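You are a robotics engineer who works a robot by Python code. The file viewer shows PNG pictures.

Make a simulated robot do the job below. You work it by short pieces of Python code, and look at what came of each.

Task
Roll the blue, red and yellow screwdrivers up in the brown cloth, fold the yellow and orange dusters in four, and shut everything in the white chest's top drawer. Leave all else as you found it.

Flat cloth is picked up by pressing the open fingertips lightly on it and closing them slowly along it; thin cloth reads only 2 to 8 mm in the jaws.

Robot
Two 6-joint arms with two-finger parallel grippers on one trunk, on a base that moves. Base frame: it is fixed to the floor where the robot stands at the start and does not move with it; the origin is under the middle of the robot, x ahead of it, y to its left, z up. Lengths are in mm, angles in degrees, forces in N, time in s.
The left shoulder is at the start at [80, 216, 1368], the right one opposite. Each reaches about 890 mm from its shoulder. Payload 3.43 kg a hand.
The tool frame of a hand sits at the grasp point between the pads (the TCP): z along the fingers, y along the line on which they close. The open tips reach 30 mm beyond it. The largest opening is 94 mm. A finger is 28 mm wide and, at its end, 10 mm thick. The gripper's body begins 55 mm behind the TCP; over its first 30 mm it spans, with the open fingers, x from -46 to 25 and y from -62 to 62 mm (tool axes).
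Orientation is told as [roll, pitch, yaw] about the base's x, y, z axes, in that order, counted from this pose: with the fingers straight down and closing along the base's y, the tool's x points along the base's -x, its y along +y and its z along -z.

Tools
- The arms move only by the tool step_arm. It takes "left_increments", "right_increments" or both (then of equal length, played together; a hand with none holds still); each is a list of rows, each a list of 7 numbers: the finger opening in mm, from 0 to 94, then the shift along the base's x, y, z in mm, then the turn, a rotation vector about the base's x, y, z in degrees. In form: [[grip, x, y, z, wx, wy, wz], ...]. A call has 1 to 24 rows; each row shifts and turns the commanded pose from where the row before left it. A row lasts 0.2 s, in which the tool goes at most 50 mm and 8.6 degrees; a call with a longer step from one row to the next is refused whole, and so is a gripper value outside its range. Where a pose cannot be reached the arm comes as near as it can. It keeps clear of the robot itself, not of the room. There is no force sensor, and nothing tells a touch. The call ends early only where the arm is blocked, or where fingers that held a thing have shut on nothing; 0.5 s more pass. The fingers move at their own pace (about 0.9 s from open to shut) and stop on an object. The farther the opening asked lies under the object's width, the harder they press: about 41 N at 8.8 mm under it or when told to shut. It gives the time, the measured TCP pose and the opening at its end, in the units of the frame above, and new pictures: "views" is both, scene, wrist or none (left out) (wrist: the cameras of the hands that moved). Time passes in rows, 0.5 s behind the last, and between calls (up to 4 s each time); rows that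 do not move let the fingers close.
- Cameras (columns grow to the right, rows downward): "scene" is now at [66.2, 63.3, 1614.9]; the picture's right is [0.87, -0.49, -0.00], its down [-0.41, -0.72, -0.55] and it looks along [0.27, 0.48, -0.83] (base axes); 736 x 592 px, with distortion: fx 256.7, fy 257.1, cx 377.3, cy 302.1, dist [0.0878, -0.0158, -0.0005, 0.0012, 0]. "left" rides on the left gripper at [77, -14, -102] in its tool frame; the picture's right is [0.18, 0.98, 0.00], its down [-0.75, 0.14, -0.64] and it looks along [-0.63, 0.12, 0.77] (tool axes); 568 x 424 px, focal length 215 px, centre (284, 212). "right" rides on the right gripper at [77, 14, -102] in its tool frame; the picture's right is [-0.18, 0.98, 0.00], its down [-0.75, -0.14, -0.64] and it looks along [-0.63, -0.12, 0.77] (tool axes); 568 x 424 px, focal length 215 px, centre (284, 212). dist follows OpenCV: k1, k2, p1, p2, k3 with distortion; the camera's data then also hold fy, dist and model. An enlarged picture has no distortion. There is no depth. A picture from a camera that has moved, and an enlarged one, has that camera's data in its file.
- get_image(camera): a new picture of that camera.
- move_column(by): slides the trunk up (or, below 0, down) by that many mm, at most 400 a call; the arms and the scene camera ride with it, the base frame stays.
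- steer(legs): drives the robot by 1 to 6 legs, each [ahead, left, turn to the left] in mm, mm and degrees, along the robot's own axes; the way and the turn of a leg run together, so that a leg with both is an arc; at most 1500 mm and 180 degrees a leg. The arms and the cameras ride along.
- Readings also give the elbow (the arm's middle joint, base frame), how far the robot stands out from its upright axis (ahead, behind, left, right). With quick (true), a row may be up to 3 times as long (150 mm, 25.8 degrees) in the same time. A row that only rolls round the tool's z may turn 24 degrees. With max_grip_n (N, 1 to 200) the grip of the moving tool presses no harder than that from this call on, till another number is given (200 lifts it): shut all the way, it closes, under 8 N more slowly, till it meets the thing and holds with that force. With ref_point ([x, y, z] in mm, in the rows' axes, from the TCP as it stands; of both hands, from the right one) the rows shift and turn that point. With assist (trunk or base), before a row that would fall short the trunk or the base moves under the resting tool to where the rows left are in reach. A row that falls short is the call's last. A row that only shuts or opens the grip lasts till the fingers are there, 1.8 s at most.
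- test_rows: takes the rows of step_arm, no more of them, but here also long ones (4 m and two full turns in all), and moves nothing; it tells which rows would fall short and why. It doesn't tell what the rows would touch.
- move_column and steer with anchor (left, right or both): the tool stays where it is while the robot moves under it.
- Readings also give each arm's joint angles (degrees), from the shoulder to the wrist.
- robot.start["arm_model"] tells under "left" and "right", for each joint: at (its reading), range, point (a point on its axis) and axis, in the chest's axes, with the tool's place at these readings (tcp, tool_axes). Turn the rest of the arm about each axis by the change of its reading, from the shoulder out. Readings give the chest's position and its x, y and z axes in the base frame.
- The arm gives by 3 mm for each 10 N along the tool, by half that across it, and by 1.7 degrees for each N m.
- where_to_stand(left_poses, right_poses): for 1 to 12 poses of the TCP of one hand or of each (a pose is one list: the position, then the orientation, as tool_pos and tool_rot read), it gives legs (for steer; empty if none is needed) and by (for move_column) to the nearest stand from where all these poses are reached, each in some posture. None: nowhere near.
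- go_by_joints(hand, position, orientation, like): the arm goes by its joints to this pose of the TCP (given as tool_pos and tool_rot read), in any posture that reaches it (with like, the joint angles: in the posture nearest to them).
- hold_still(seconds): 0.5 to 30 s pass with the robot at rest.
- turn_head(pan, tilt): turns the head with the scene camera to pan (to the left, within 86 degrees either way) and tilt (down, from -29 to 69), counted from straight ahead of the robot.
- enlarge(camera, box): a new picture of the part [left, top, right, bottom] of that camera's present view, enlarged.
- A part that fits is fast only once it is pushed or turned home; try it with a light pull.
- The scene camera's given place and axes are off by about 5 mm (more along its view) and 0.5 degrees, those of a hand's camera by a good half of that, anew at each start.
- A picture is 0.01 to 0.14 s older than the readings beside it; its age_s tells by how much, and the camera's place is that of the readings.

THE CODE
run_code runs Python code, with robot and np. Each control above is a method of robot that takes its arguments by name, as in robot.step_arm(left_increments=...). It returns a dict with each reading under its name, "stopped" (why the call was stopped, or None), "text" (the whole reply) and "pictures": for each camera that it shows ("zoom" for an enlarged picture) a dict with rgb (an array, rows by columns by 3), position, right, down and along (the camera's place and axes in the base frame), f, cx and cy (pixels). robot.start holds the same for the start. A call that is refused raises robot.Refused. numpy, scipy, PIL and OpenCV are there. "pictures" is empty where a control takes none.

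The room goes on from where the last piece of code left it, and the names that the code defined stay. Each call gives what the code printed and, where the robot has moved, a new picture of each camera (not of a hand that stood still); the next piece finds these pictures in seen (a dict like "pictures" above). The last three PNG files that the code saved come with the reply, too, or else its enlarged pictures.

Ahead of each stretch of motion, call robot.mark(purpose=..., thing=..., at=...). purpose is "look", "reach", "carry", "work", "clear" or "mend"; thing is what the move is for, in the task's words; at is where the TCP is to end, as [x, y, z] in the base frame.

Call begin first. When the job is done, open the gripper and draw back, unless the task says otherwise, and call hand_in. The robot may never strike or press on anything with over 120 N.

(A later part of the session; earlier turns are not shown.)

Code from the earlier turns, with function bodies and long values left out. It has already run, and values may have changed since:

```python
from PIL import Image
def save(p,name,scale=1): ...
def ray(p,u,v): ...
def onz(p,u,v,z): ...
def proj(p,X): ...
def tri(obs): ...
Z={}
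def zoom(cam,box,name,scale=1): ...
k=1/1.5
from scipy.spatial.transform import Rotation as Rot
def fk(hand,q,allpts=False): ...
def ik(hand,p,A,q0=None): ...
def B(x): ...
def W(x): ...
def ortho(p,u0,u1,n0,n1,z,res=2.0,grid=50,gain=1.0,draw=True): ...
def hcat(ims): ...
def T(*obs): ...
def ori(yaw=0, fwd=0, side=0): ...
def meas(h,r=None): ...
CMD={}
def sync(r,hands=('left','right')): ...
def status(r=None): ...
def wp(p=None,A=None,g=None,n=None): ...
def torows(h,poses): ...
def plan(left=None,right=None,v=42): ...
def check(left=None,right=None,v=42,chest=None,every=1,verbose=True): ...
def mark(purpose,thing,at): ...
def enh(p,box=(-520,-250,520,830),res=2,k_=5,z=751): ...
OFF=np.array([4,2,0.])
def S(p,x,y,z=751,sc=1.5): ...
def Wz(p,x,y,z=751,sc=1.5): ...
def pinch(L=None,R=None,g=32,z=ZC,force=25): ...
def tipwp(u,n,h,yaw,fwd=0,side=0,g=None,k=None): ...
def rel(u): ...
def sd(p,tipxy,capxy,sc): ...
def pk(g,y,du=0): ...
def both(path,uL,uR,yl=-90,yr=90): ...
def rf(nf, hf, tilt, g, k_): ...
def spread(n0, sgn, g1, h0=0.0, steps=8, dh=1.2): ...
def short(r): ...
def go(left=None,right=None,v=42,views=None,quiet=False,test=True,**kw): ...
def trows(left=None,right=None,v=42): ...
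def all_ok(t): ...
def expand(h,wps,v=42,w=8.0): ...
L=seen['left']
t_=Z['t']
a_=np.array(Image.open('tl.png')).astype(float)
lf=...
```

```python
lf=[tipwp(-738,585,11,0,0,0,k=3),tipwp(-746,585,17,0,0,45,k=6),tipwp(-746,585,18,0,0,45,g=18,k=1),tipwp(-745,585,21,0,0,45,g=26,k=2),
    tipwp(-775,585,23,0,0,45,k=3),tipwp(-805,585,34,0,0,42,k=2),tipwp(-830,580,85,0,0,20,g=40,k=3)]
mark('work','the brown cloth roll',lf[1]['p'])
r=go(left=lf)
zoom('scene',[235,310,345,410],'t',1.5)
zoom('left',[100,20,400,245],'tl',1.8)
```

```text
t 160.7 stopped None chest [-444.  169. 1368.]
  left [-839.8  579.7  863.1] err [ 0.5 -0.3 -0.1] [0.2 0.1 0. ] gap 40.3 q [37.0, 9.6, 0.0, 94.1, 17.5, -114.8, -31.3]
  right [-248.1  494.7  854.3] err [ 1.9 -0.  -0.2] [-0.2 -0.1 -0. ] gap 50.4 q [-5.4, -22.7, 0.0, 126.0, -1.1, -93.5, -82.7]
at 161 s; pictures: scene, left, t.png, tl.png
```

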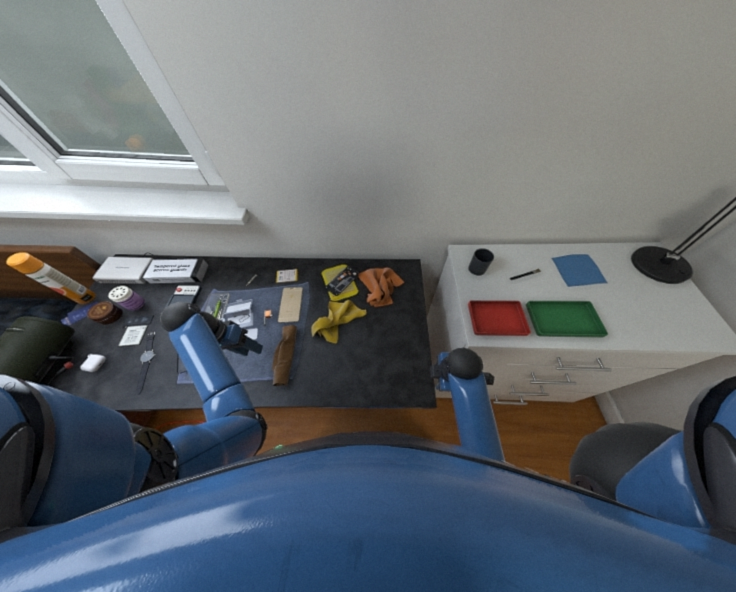

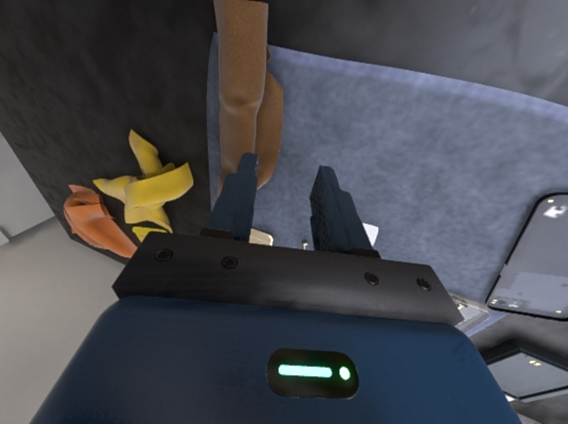

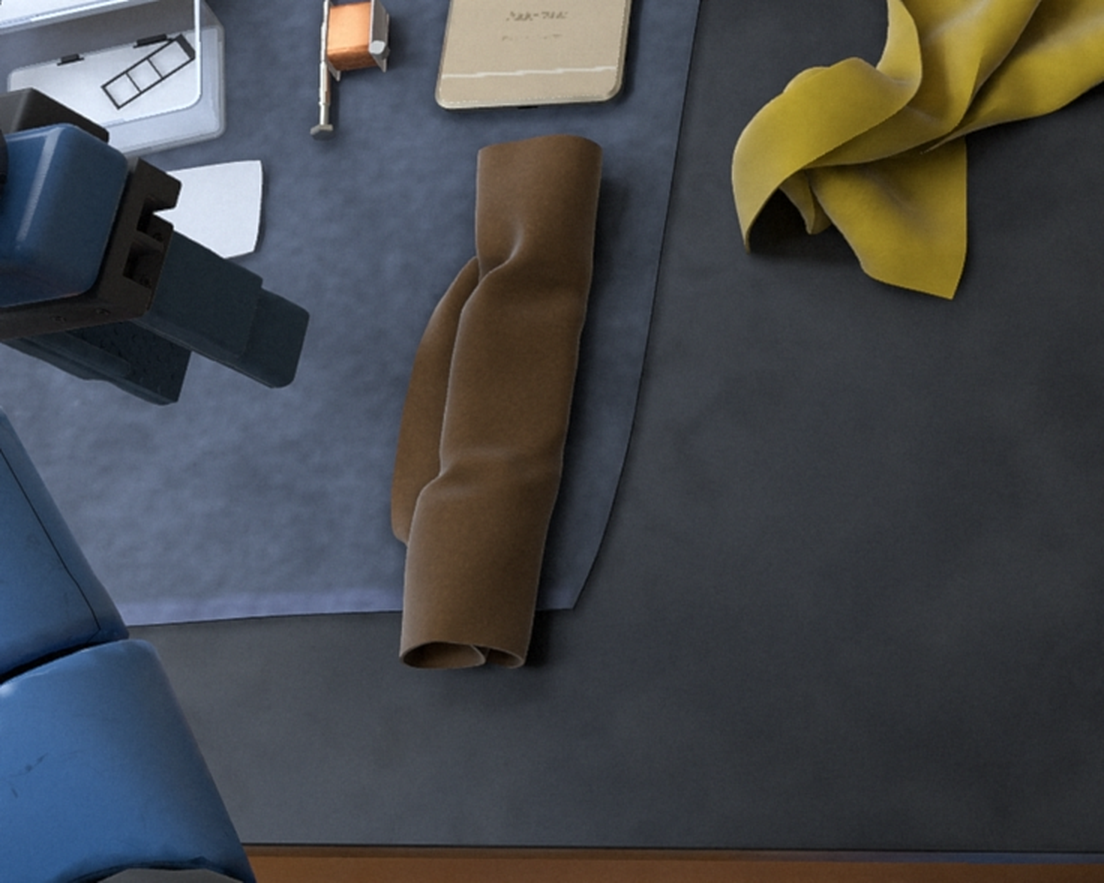

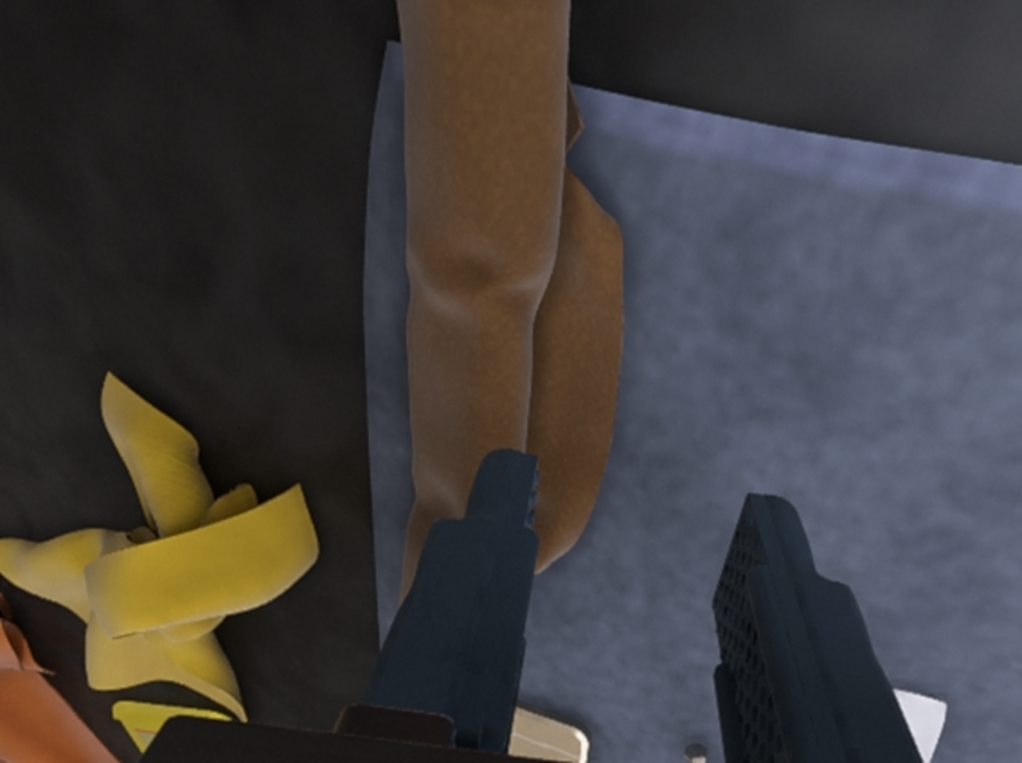

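```python
zoom('scene',[300,290,380,354],'y1',1.5)
zoom('scene',[350,255,420,311],'o1',1.5)
zoom('left',[80,115,220,235],'y2',1.8)
```

```text
at 161 s; pictures: y1.png, o1.png, y2.png
```

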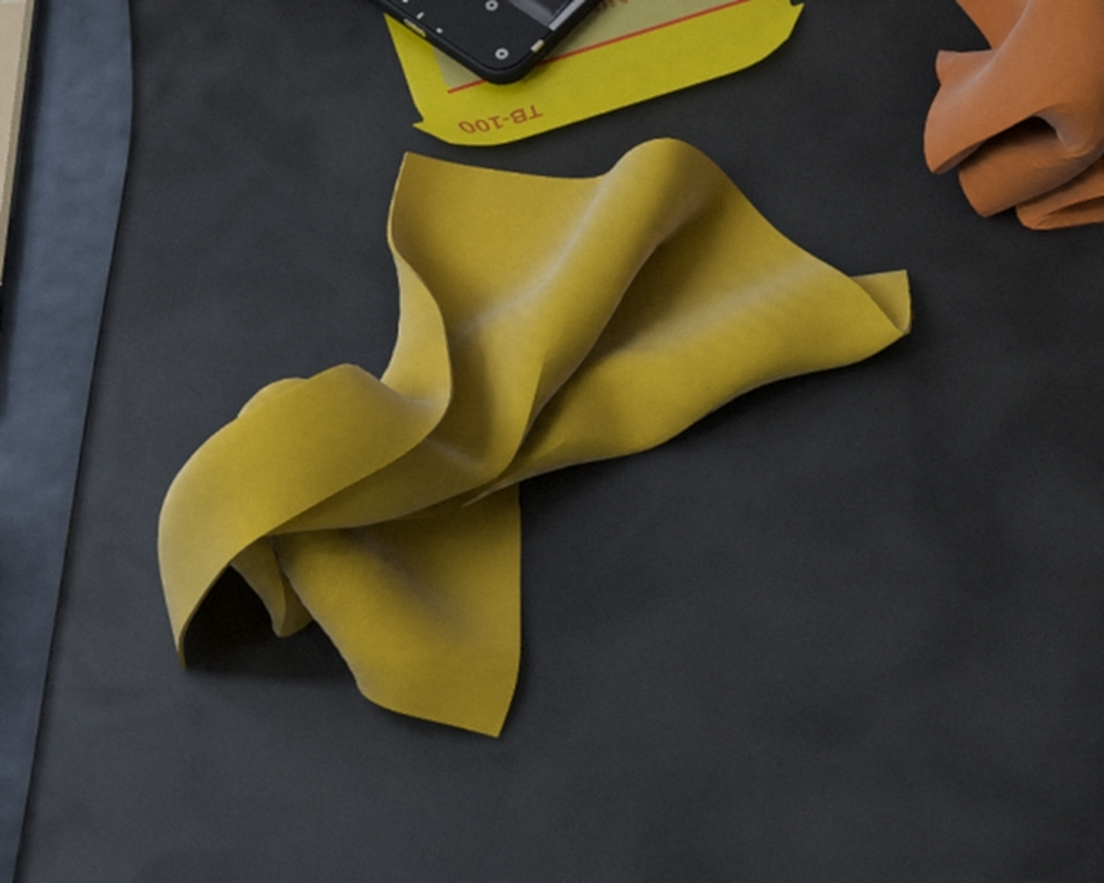

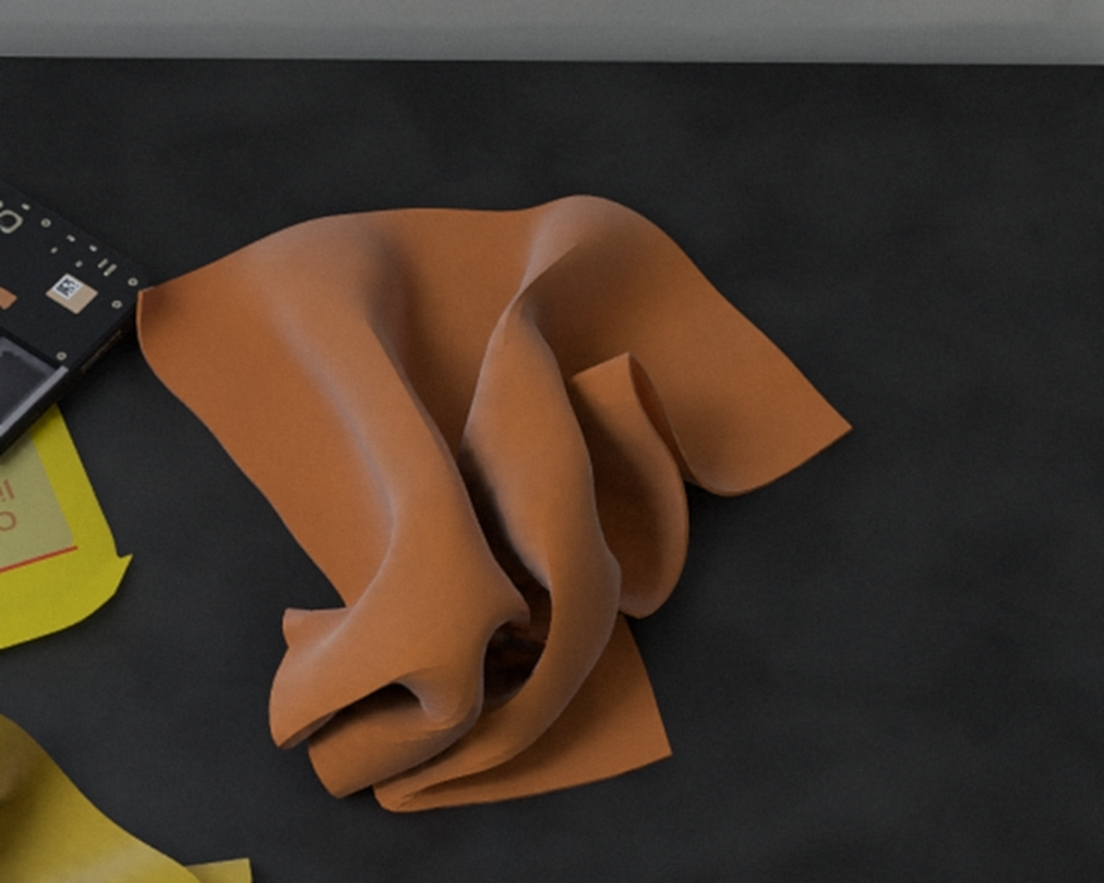

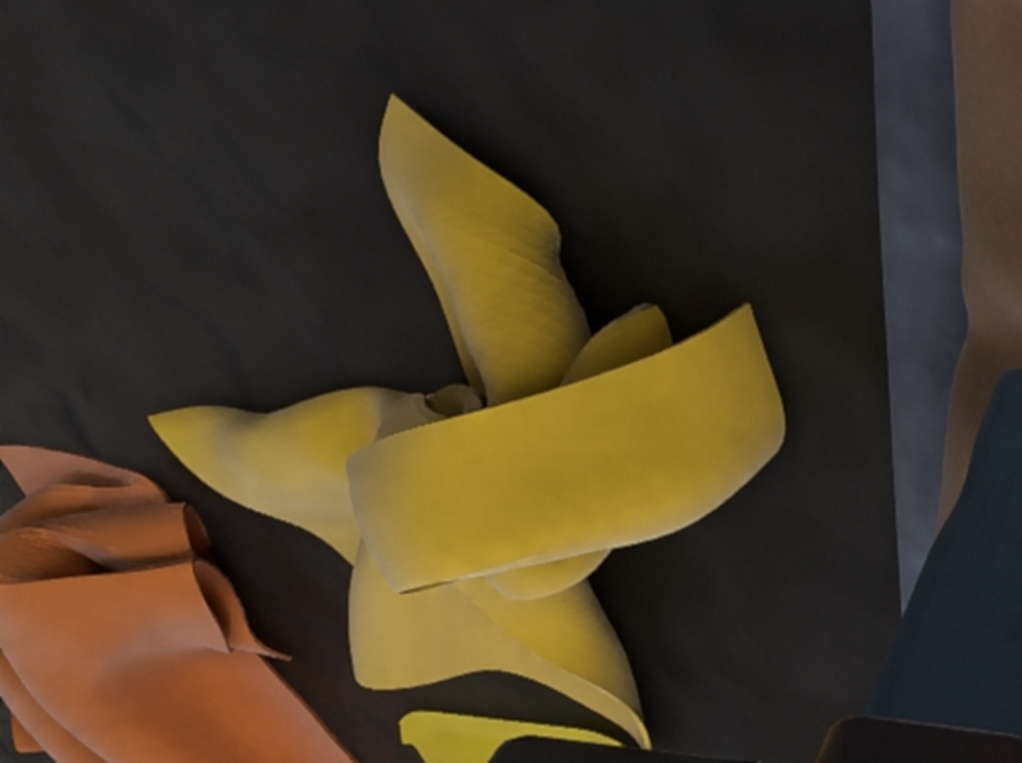

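```python
y1,y2=Z['y1'],Z['y2']
def fixcam(p):
    q=dict(p); q['position']=np.array(p['position'])+B(OFF); return q
def match(pa,pts,sa,pb,curve,sb):
    c=np.array(curve,float)/sb; cs=np.concatenate([np.linspace(c[i],c[i+1],30) for i in range(len(c)-1)])
    for x,y in pts:
        best=min(((tri([(pa,x/sa,y/sa),(pb,*q)])) for q in cs[::2]),key=lambda t:t[1][0])
        print((x,y),W(best[0]).round(0),best[1][0])
Y1=fixcam(y1)
print('D',T((Y1,184*k,667*k),(y2,749/1.8,303/1.8)),'C',T((Y1,498*k,737*k),(y2,392/1.8,93/1.8)),'A',T((Y1,406*k,152*k),(y2,648/1.8,750/1.8)))
print('AD edge');match(Y1,[(190,625),(210,590),(235,560),(280,525),(340,490),(400,455),(430,430)],1.5,y2,[(749,303),(720,322),(670,346),(565,385),(485,407),(380,440),(350,460)],1.8)
print('DC edge');match(Y1,[(170,610),(162,560),(160,520),(180,470),(235,420)],1.5,y2,[(749,303),(770,370),(784,430),(770,465),(700,520),(610,548)],1.8)
ortho(Y1,-720,-460,610,850,752,4,grid=20).save('o.png')
```

```text
D (array([-673.3,  659. ,  749.1]), [1.2, 1.2]) C (array([-588.6,  638.8,  750.4]), [1.2, 1.2]) A (array([-628.8,  812.9,  758.3]), [0.5, 0.5])
AD edge
(190, 625) [-669.  664.  762.] 0.0
(210, 590) [-662.  667.  777.] 0.1
(235, 560) [-654.  671.  786.] 0.1
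(280, 525) [-641.  676.  795.] 0.0
(340, 490) [-627.  685.  797.] 0.1
(400, 455) [-612.  696.  796.] 0.0
(430, 430) [-605.  703.  796.] 0.8
DC edge
(170, 610) [-678.  673.  751.] 0.1
(162, 560) [-682.  687.  753.] 0.1
(160, 520) [-682.  694.  761.] 0.2
(180, 470) [-674.  702.  776.] 0.0
(235, 420) [-659.  712.  783.] 1.2
at 161 s; pictures: o.png
```

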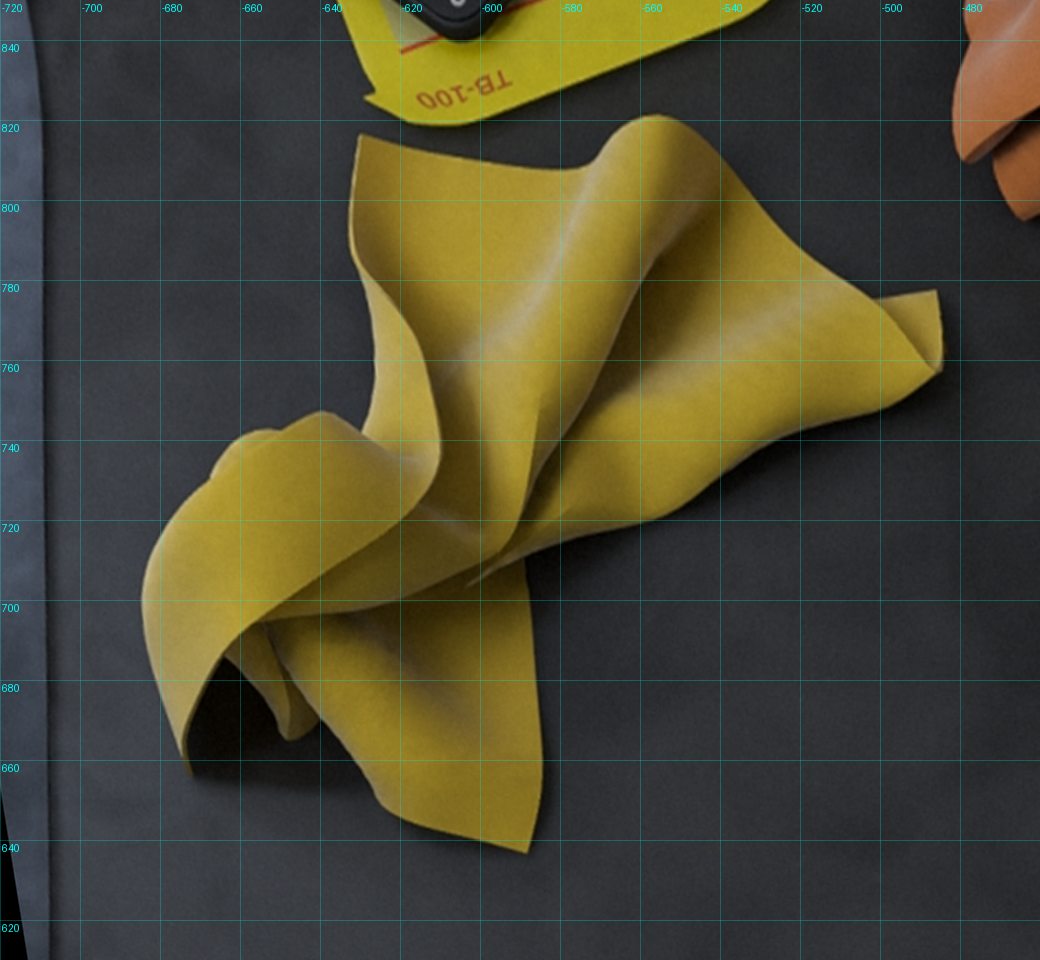

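```python
lf=[tipwp(-720,690,90,-50,0,8,g=30,k=6),tipwp(-622,785,75,-92,0,0,g=26,k=5),tipwp(-613,790,42,-97,k=2)]
mark('reach','the yellow duster',[-613,790,779])
r=go(left=lf)
zoom('left',[190,70,410,235],'tl',1.8)
```

```text
t 164.3 stopped None chest [-444.  169. 1368.]
  left [-612.   790.3  821.7] err [ 1.   0.3 -0.3] [ 0.   0.2 -0.1] gap 27.2 q [-5.2, 33.1, 0.0, 53.1, -0.2, -86.2, -92.0]
  right [-248.1  494.7  854.3] err [ 1.9 -0.1 -0.2] [-0.2 -0.1 -0. ] gap 50.4 q [-5.4, -22.7, 0.0, 126.0, -1.1, -93.5, -82.7]
at 164 s; pictures: scene, left, tl.png
```

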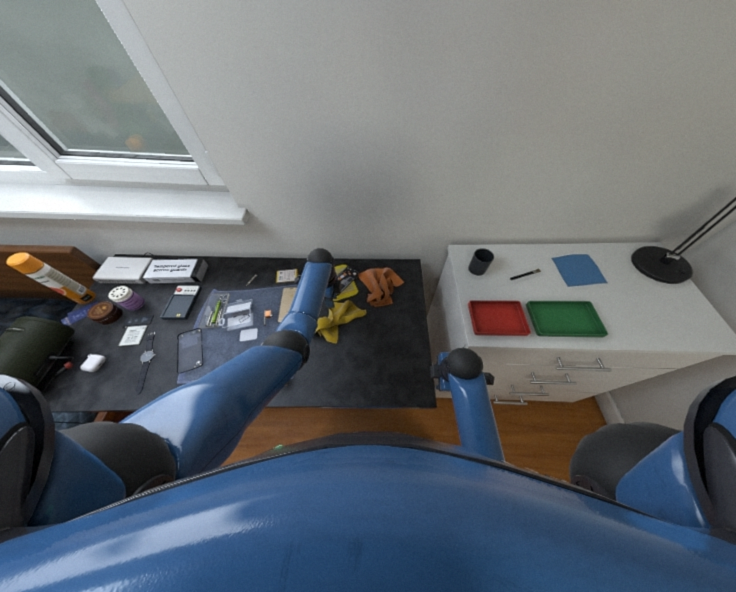

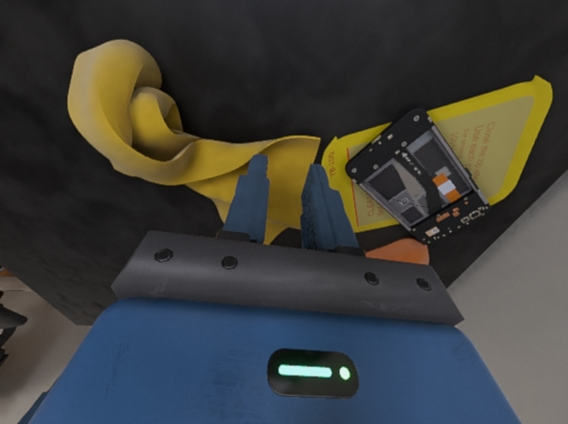

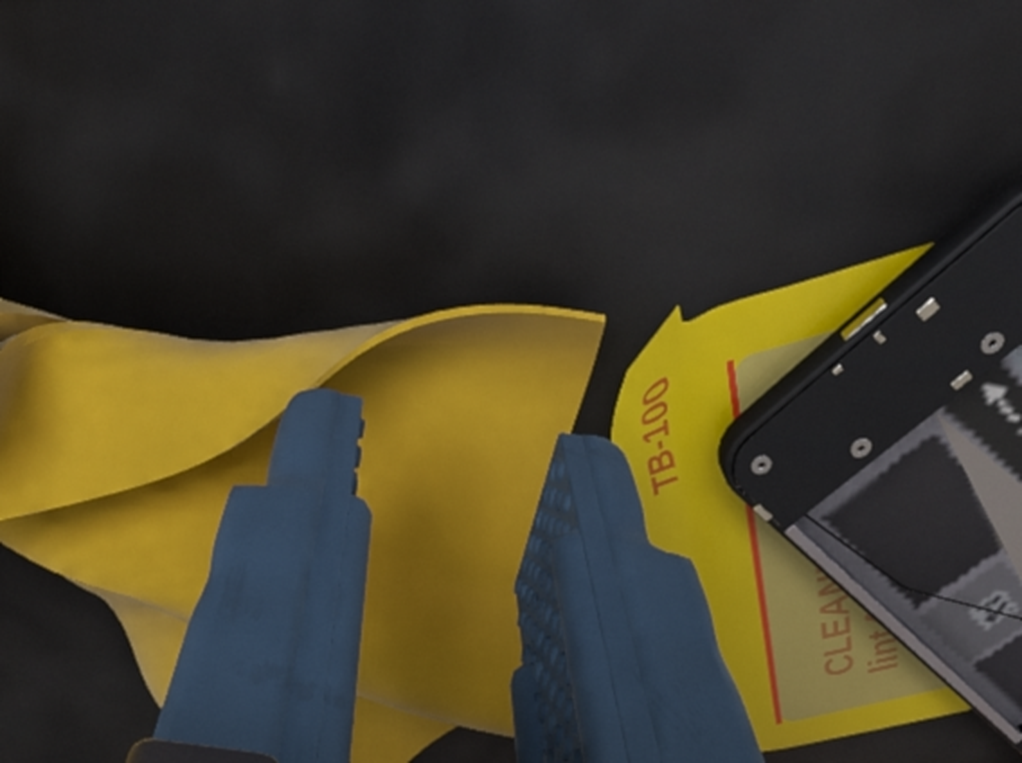

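```python
tl=Z['tl']
print('A',T((Y1,406*k,152*k),(tl,604/1.8,317/1.8)),Wz(tl,604,317,752,1.8),Wz(tl,572,430,752,1.8),Wz(tl,520,590,752,1.8),'packet',Wz(tl,612,430,751,1.8))
match(Y1,[(395,200),(388,235),(405,262),(430,295),(447,340),(451,390)],1.5,tl,[(604,317),(550,308),(480,308),(420,318),(370,345),(320,385),(275,415),(200,462),(100,497),(0,520)],1.8)
```

```text
A (array([-628.7,  817. ,  753.7]), [1.8, 1.8]) [-626.8  818.8  752. ] [-604.9  816.5  752. ] [-567.2  810.9  752. ] packet [-604.9  824.2  751. ]
(395, 200) [-630.  796.  759.] 0.1
(388, 235) [-623.  765.  792.] 0.0
(405, 262) [-617.  754.  795.] 0.0
(430, 295) [-611.  749.  787.] 0.0
(447, 340) [-605.  735.  787.] 0.0
(451, 390) [-602.  721.  787.] 1.1
at 164 s; pictures: none, as the robot has not moved
```

```python
r=pinch(L=[-610,797],g=25,z=779.2,force=20)
zoom('left',[220,110,380,230],'tl',1.5)
print(r['left_finger_gap'])
if r['left_finger_gap']>1:
    lf=[tipwp(-610,790,40,-97,4,k=2),tipwp(-605,740,140,-95,22,5,k=4),tipwp(-610,680,240,-92,42,12,k=4),tipwp(-615,650,305,-90,52,15,k=3)]
    rt=[wp(n=5),tipwp(-400,620,130,90,8,-50,g=40,k=8)]
    mark('work','the yellow duster',lf[-1]['p'])
    r=go(left=lf,right=rt)
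    zoom('scene',[260,270,400,390],'t',1.5)
```

```text
t 167.0 stopped None chest [-444.  168. 1368.]
  left [-609.3  798.2  781.8] err [0.7 1.2 2.6] [ 0.3  0.1 -0. ] gap 0.0 q [-5.3, 38.9, 0.0, 35.1, 0.0, -73.8, -91.8]
  right [-248.   493.9  854.6] err [ 2.  -0.9  0.1] [-0.1 -0.1 -0. ] gap 50.4 q [-5.4, -22.7, 0.0, 126.0, -1.1, -93.5, -82.7]
0.0
at 167 s; pictures: scene, left, tl.png
```

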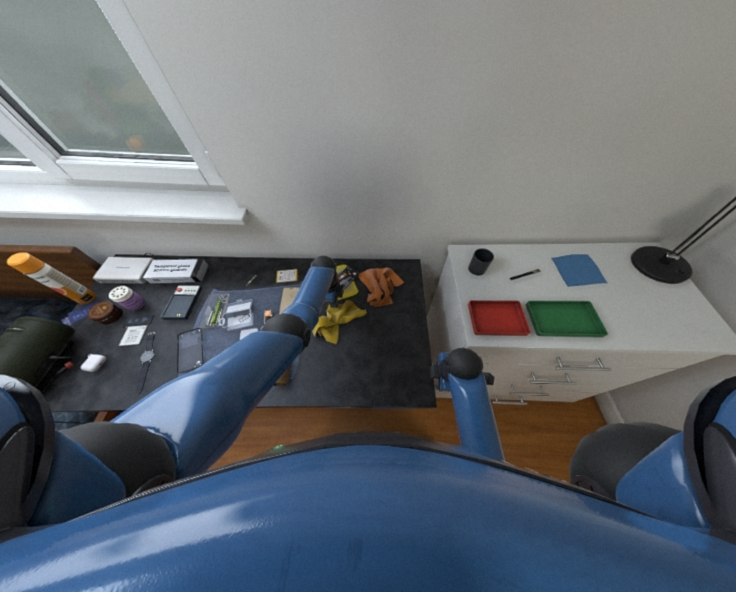

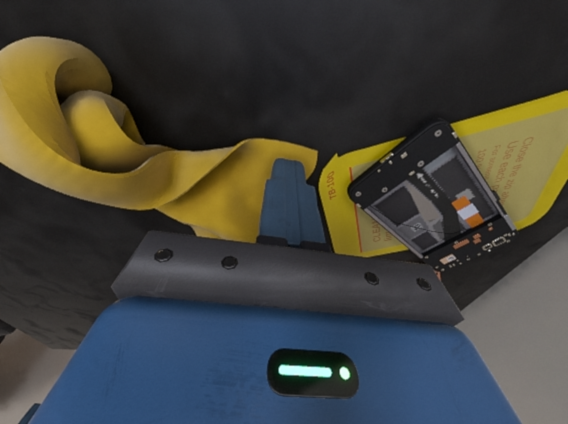

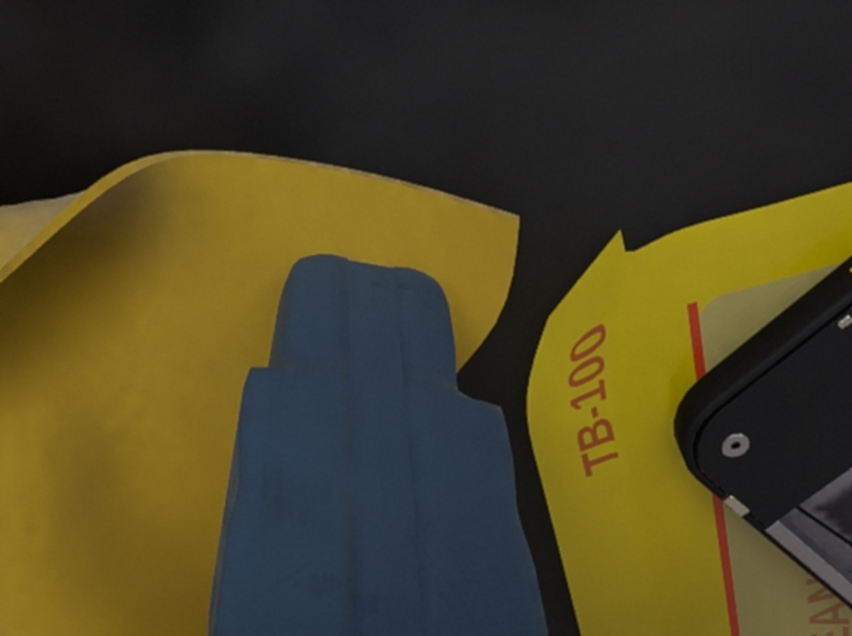

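```python
mark('mend','the yellow duster',[-626,788,781])
lf=[tipwp(-610,797,30,-97,g=10,k=2),tipwp(-626,786,48,-169,g=36,k=9)]
r=go(left=lf)
zoom('left',[190,70,410,235],'tl',1.8)
```

```text
t 170.4 stopped None chest [-444.  169. 1368.]
  left [-625.7  785.5  828. ] err [ 0.3 -0.5  0. ] [-0.   0.1 -0.1] gap 35.7 q [-3.7, 31.6, 0.0, 56.8, 0.0, -88.5, -165.4]
  right [-248.1  494.7  854.3] err [ 1.9 -0.  -0.2] [-0.2 -0.1 -0. ] gap 50.4 q [-5.4, -22.7, 0.0, 126.1, -1.1, -93.5, -82.7]
at 170 s; pictures: scene, left, tl.png
```

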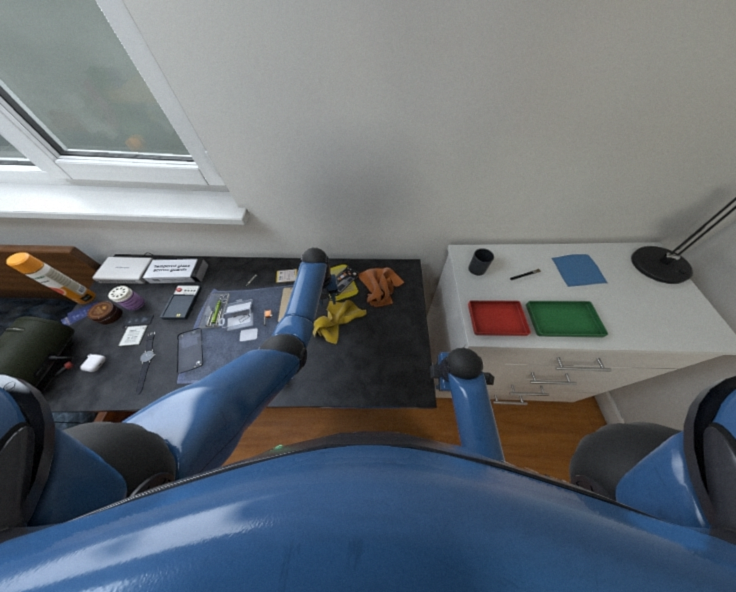

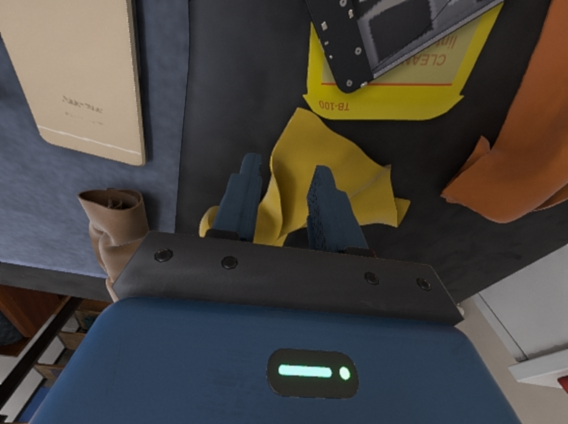

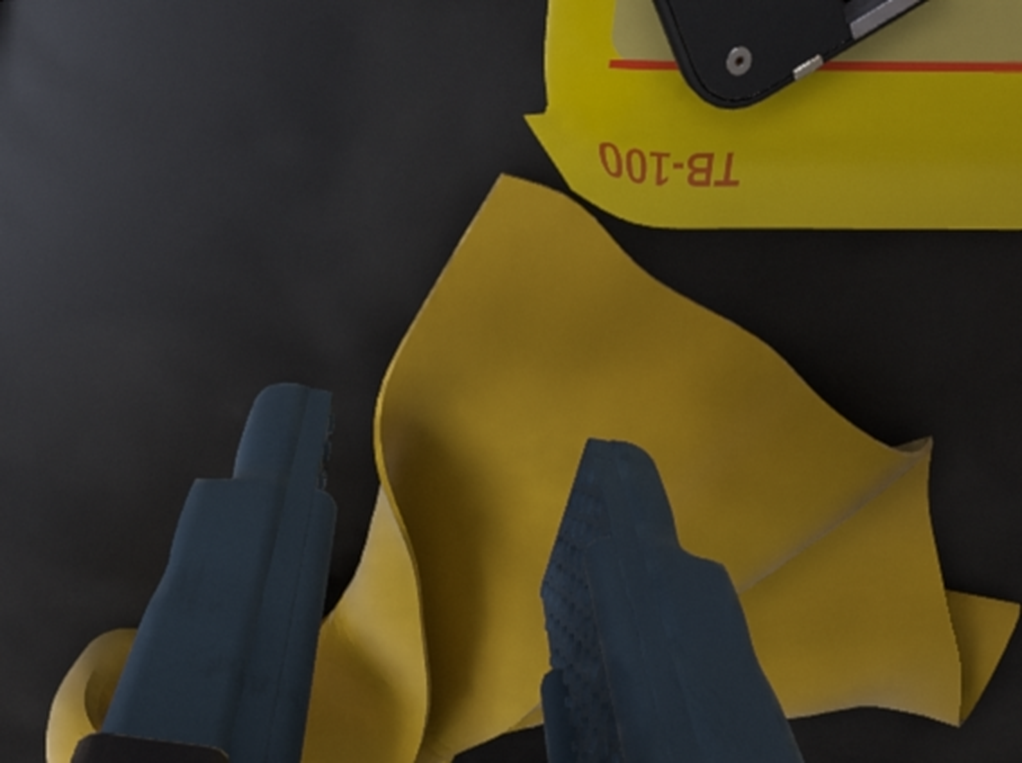

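```python
tl=Z['tl']
print(Wz(tl,502,175,753,1.8),[Wz(tl,378,420,z,1.8) for z in (755,765,775)],Wz(tl,420,310,756,1.8),Wz(tl,500,450,752,1.8))
r=pinch(L=[-627,789],g=32,z=779.5,force=20)
zoom('left',[220,90,380,230],'tl',1.5)
```

```text
[-628.6  821.4  753. ] [array([-633.3,  773.2,  755. ]), array([-634.5,  778.1,  765. ]), array([-635.7,  783. ,  775. ])] [-633.5  796.4  756. ] [-608.2  774.5  752. ]
t 173.8 stopped None chest [-444.  168. 1368.]
  left [-626.6  789.5  781.7] err [0.4 0.5 2.2] [0.3 0.1 0.2] gap 1.9 q [-3.6, 35.4, 0.0, 41.6, -0.1, -76.8, -165.2]
  right [-248.   494.3  854.4] err [ 2.  -0.4 -0.1] [-0.1 -0.1 -0. ] gap 50.4 q [-5.4, -22.7, 0.0, 126.0, -1.1, -93.5, -82.7]
at 174 s; pictures: scene, left, tl.png
```

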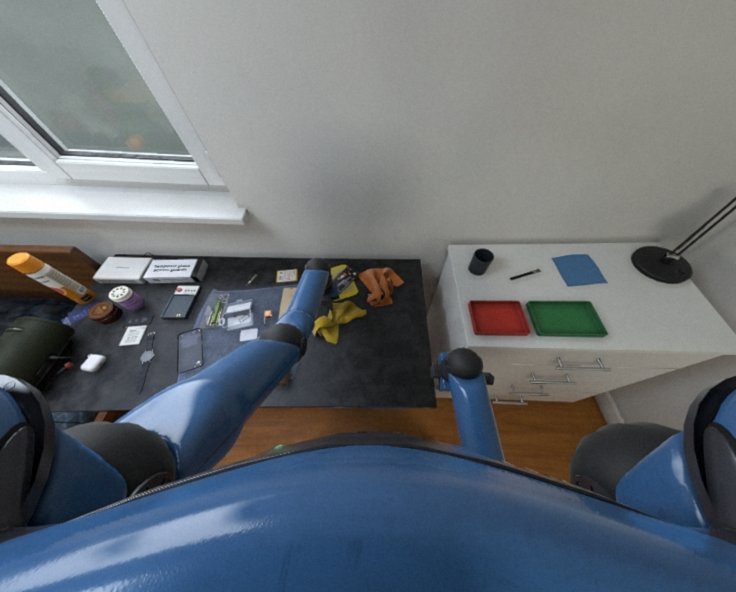

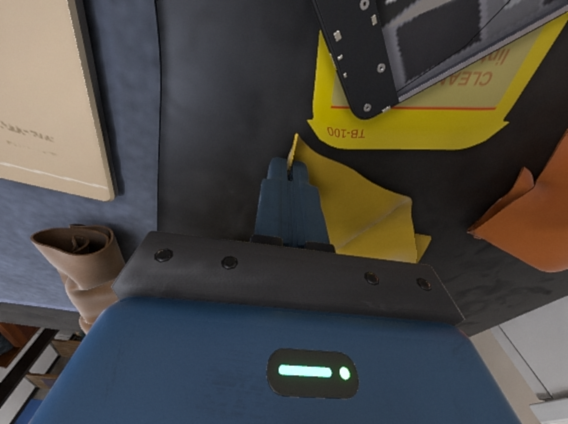

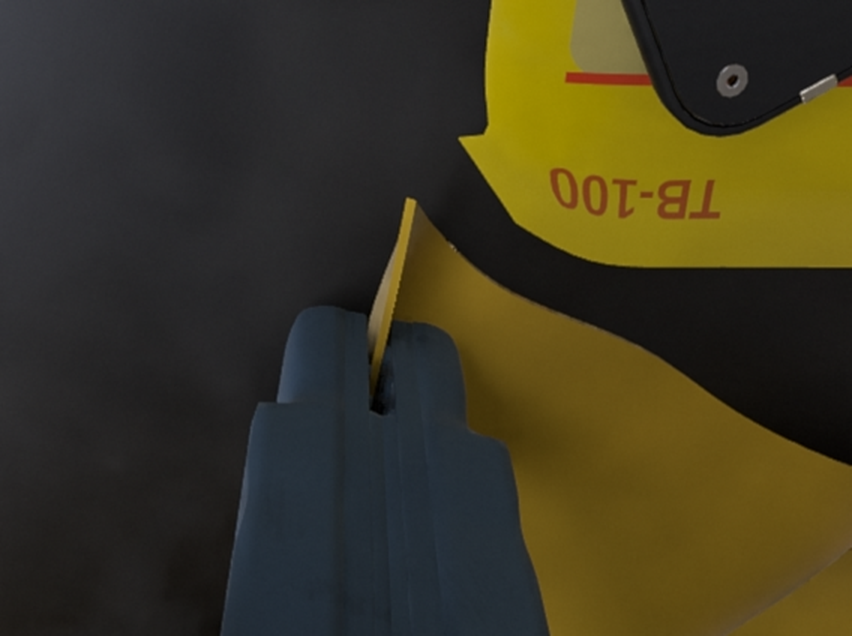

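```python
lf=[tipwp(-627,780,40,-167,3,k=2),tipwp(-622,740,140,-145,20,5,k=4),tipwp(-622,690,240,-115,40,12,k=5),tipwp(-625,660,305,-90,52,15,k=4)]
rt=[wp(n=6),tipwp(-400,630,130,90,8,-50,g=40,k=9)]
mark('work','the yellow duster',lf[-1]['p'])
check(left=lf,right=rt)
r=go(left=lf,right=rt)
zoom('scene',[260,270,400,390],'t',1.5)
```

```text
left 15 rows; bad [] min [  -4.   -9.    0.   52.   -0.  -93. -164.] max [  6.  31.   0. 142.  20. -82. -97.] maxstep 13.0
right 15 rows; bad [] min [ -6. -23.   0. 100.  -1. -97. -89.] max [  2.   1.   0. 126.  50. -93. -82.] maxstep 6.0
t 177.3 stopped None chest [-444.  169. 1368.]
  left [-632.7  636.6 1073. ] err [ 0.1 -0.6  0.2] [-0.2  0.   0.1] gap 2.1 q [6.2, -9.4, 0.0, 142.8, 19.9, -83.2, -96.5]
  right [-374.4  627.3  899.6] err [2.6 0.  0.5] [-0.2  0.1 -0. ] gap 40.3 q [1.8, 0.7, 0.0, 100.2, 50.4, -93.3, -88.7]
at 178 s; pictures: scene, right, left, t.png
```

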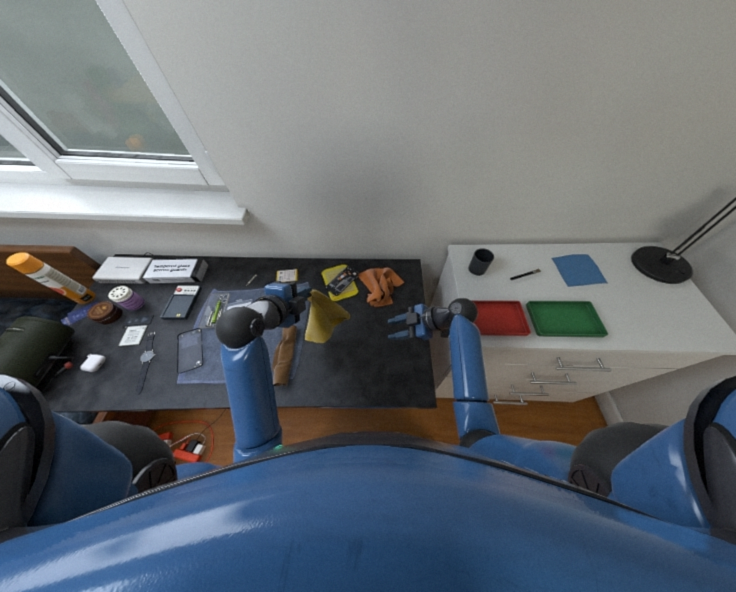

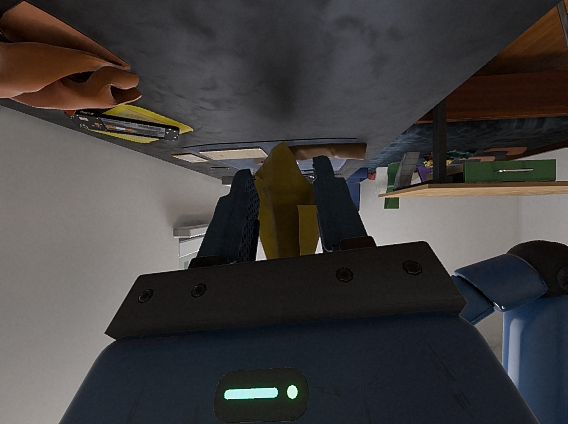

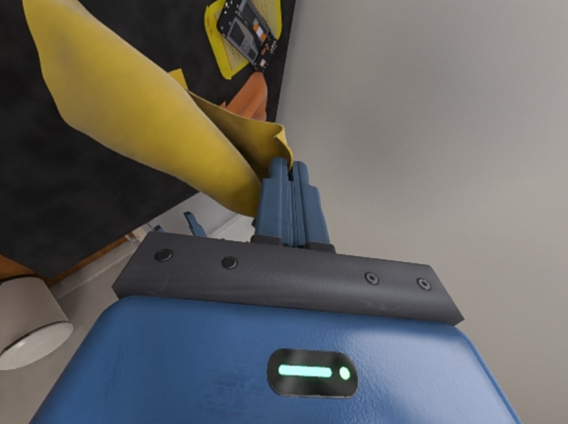

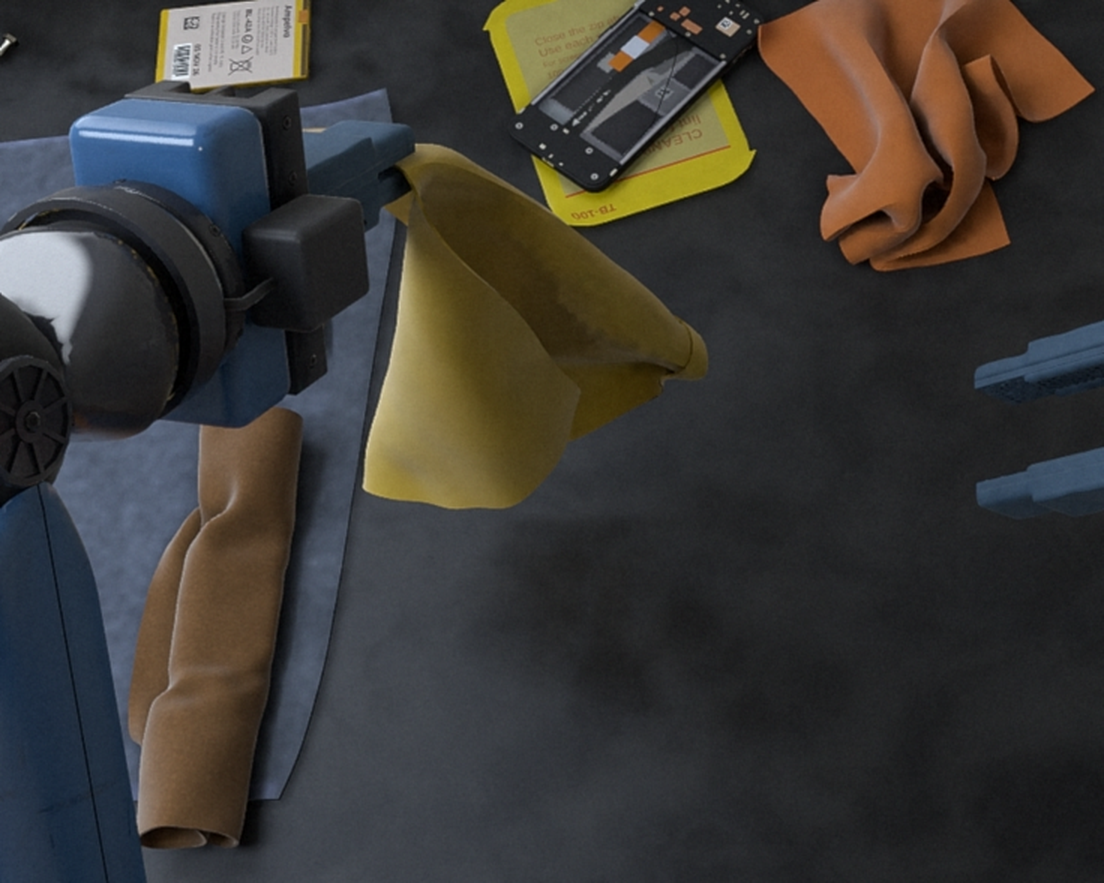

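```python
zoom('right',[215,130,365,265],'tr',2)
a_=np.array(Image.open('tr.png')).astype(float); Image.fromarray(np.clip(a_*2.2,0,255).astype(np.uint8)).save('tr.png')
zoom('scene',[295,283,365,350],'t',1.5)
a_=np.array(Image.open('t.png')).astype(float); Image.fromarray(np.clip(a_*1.5,0,255).astype(np.uint8)).save('t.png')
zoom('left',[0,0,320,240],'tl',1.8)
```

```text
at 184 s; pictures: tr.png, t.png, tl.png
```

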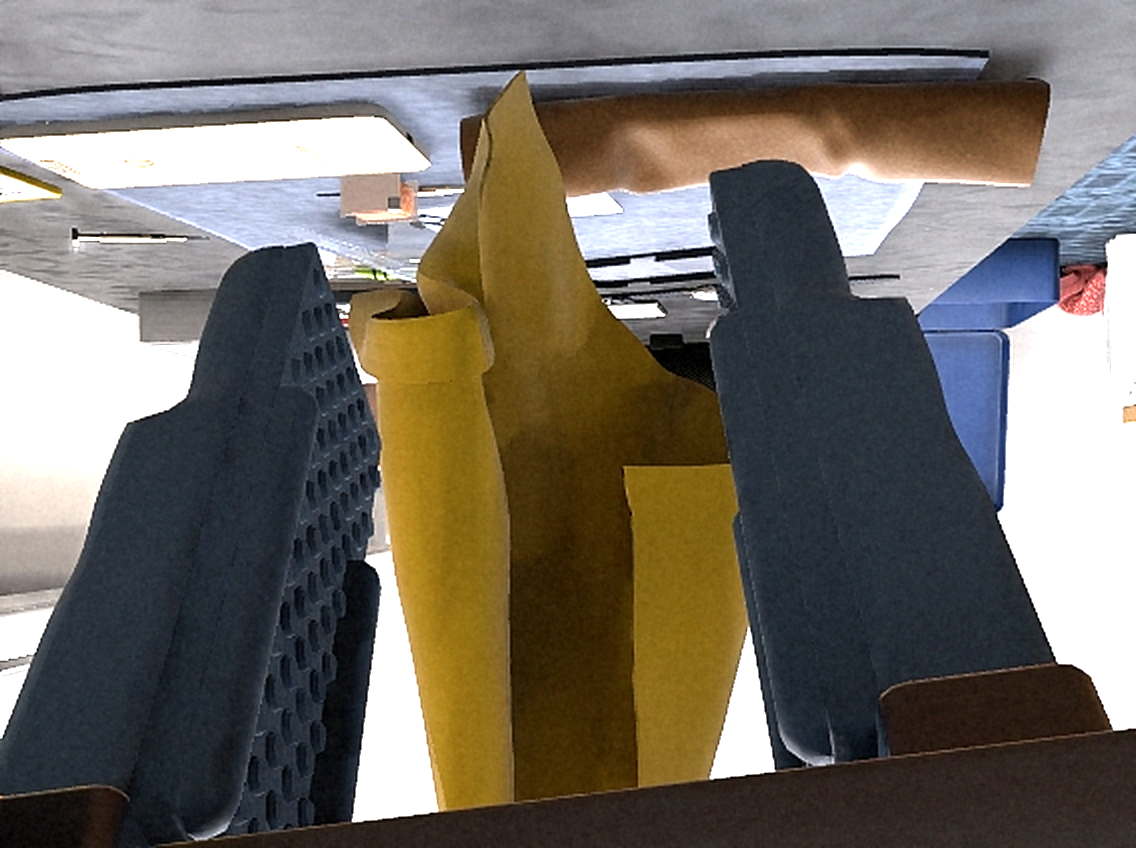

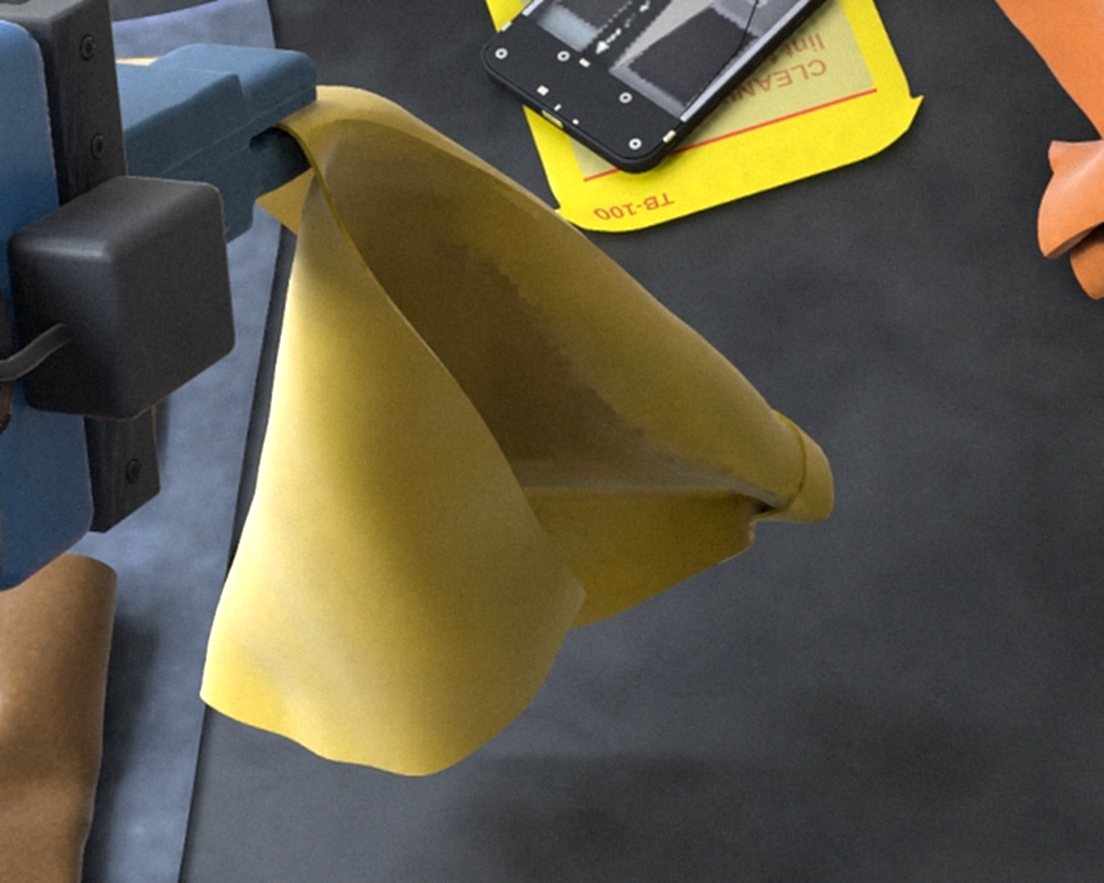

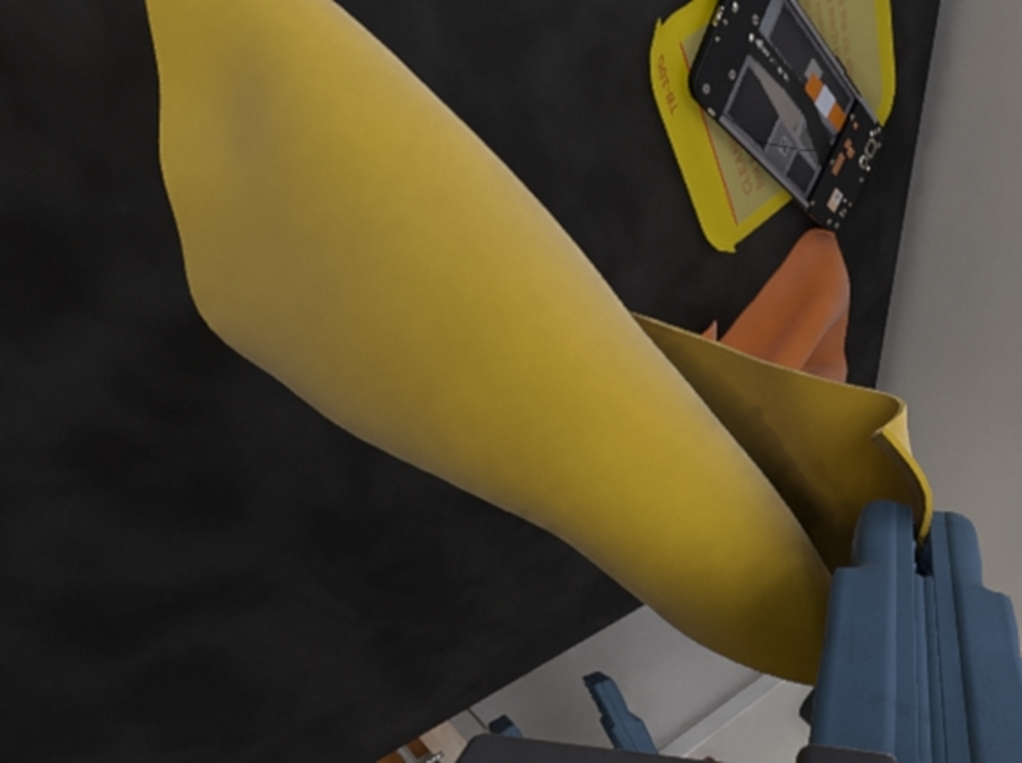

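```python
tr=Z['tr'];ts=fixcam(Z['t'])
print('D',T((ts,585*k,595*k),(tr,623/2,467/2)))
print('AD');match(tr,[(632,520),(635,600),(637,700),(638,780)],2,ts,[(585,595),(560,552),(535,520),(500,455),(460,390),(400,312),(350,245),(318,175)],1.5)
print('DC');match(tr,[(660,466),(700,465),(730,464)],2,ts,[(585,595),(568,635),(545,675),(500,730),(450,768),(420,775),(330,758),(200,695)],1.5)
print('C?',[Wz(tr,523,72,z,2) for z in (770,790)])
```

```text
D (array([-579.1,  627.8,  893.9]), [0.6, 0.6])
AD
(632, 520) [-580.  626.  907.] 0.1
(635, 600) [-582.  626.  927.] 0.1
(637, 700) [-586.  625.  952.] 0.1
(638, 780) [-588.  626.  973.] 0.1
DC
(660, 466) [-581.  619.  894.] 0.0
(700, 465) [-585.  610.  894.] 0.1
(730, 464) [-590.  602.  893.] 0.0
C? [array([-660.8,  662.4,  770. ]), array([-598.8,  654.8,  790. ])]
at 184 s; pictures: none, as the robot has not moved
```

```python
def Rz(a): return Rot.from_rotvec([0,0,np.radians(a)]).as_matrix()
def tipA(tip,A,g=None,k=None): return wp(np.array(tip,float)-30*A[:,2],A,g,k)
AL=CMD['left'][1]; tipL=CMD['left'][0]+30*AL[:,2]
newtip=np.array([-610,680,1055.])
Dp=newtip+Rz(-68)@(np.array([-579,628,894])-tipL); print(Dp)
lf=[tipA(newtip,Rz(-68)@AL,k=9)]
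rt=[tipwp(Dp[0]+75,Dp[1],Dp[2]-750+35,90,0,-68,g=44,k=9)]
mark('reach','the yellow duster',[Dp[0]+5,Dp[1],Dp[2]+25])
check(left=lf,right=rt)
r=go(left=lf,right=rt)
zoom('right',[180,90,400,255],'tr',2)
a_=np.array(Image.open('tr.png')).astype(float); Image.fromarray(np.clip(a_*2,0,255).astype(np.uint8)).save('tr.png')
zoom('scene',[285,275,375,360],'t',1.5)
```

```text
[-622.4  625.4  894. ]
left 9 rows; bad [(7, 6), (8, 22)] min [  11.   -7.    0.  106.   29. -115. -146.] max [  19.   18.    0.  140.   65.  -87. -105.] maxstep 8.0
right 9 rows; bad [] min [-15.   1.   0.  92.  52. -92. -87.] max [ -0.   5.   0. 100.  66. -79. -77.] maxstep 2.0
TEST left hand would fall short: row 9 (row 9: joint 5 at its end (1 is at the shoulder); short by 4.0 mm and 7.0 degrees; the last pose is in reach with the trunk moved by 100.0 mm; with assist the robot looks for a place from which the rows are in reach)
Traceback (most recent call last):
  File "code72", line 11, in <module>
    r=go(left=lf,right=rt)
  File "code56", line 12, in go
    print('TEST',t['text']); raise RuntimeError('rows would fall short')
                             ^^^^^^^^^^^^^^^^^^^^^^^^^^^^^^^^^^^^^^^^^^^
RuntimeError: rows would fall short
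at 184 s; pictures: scene
```

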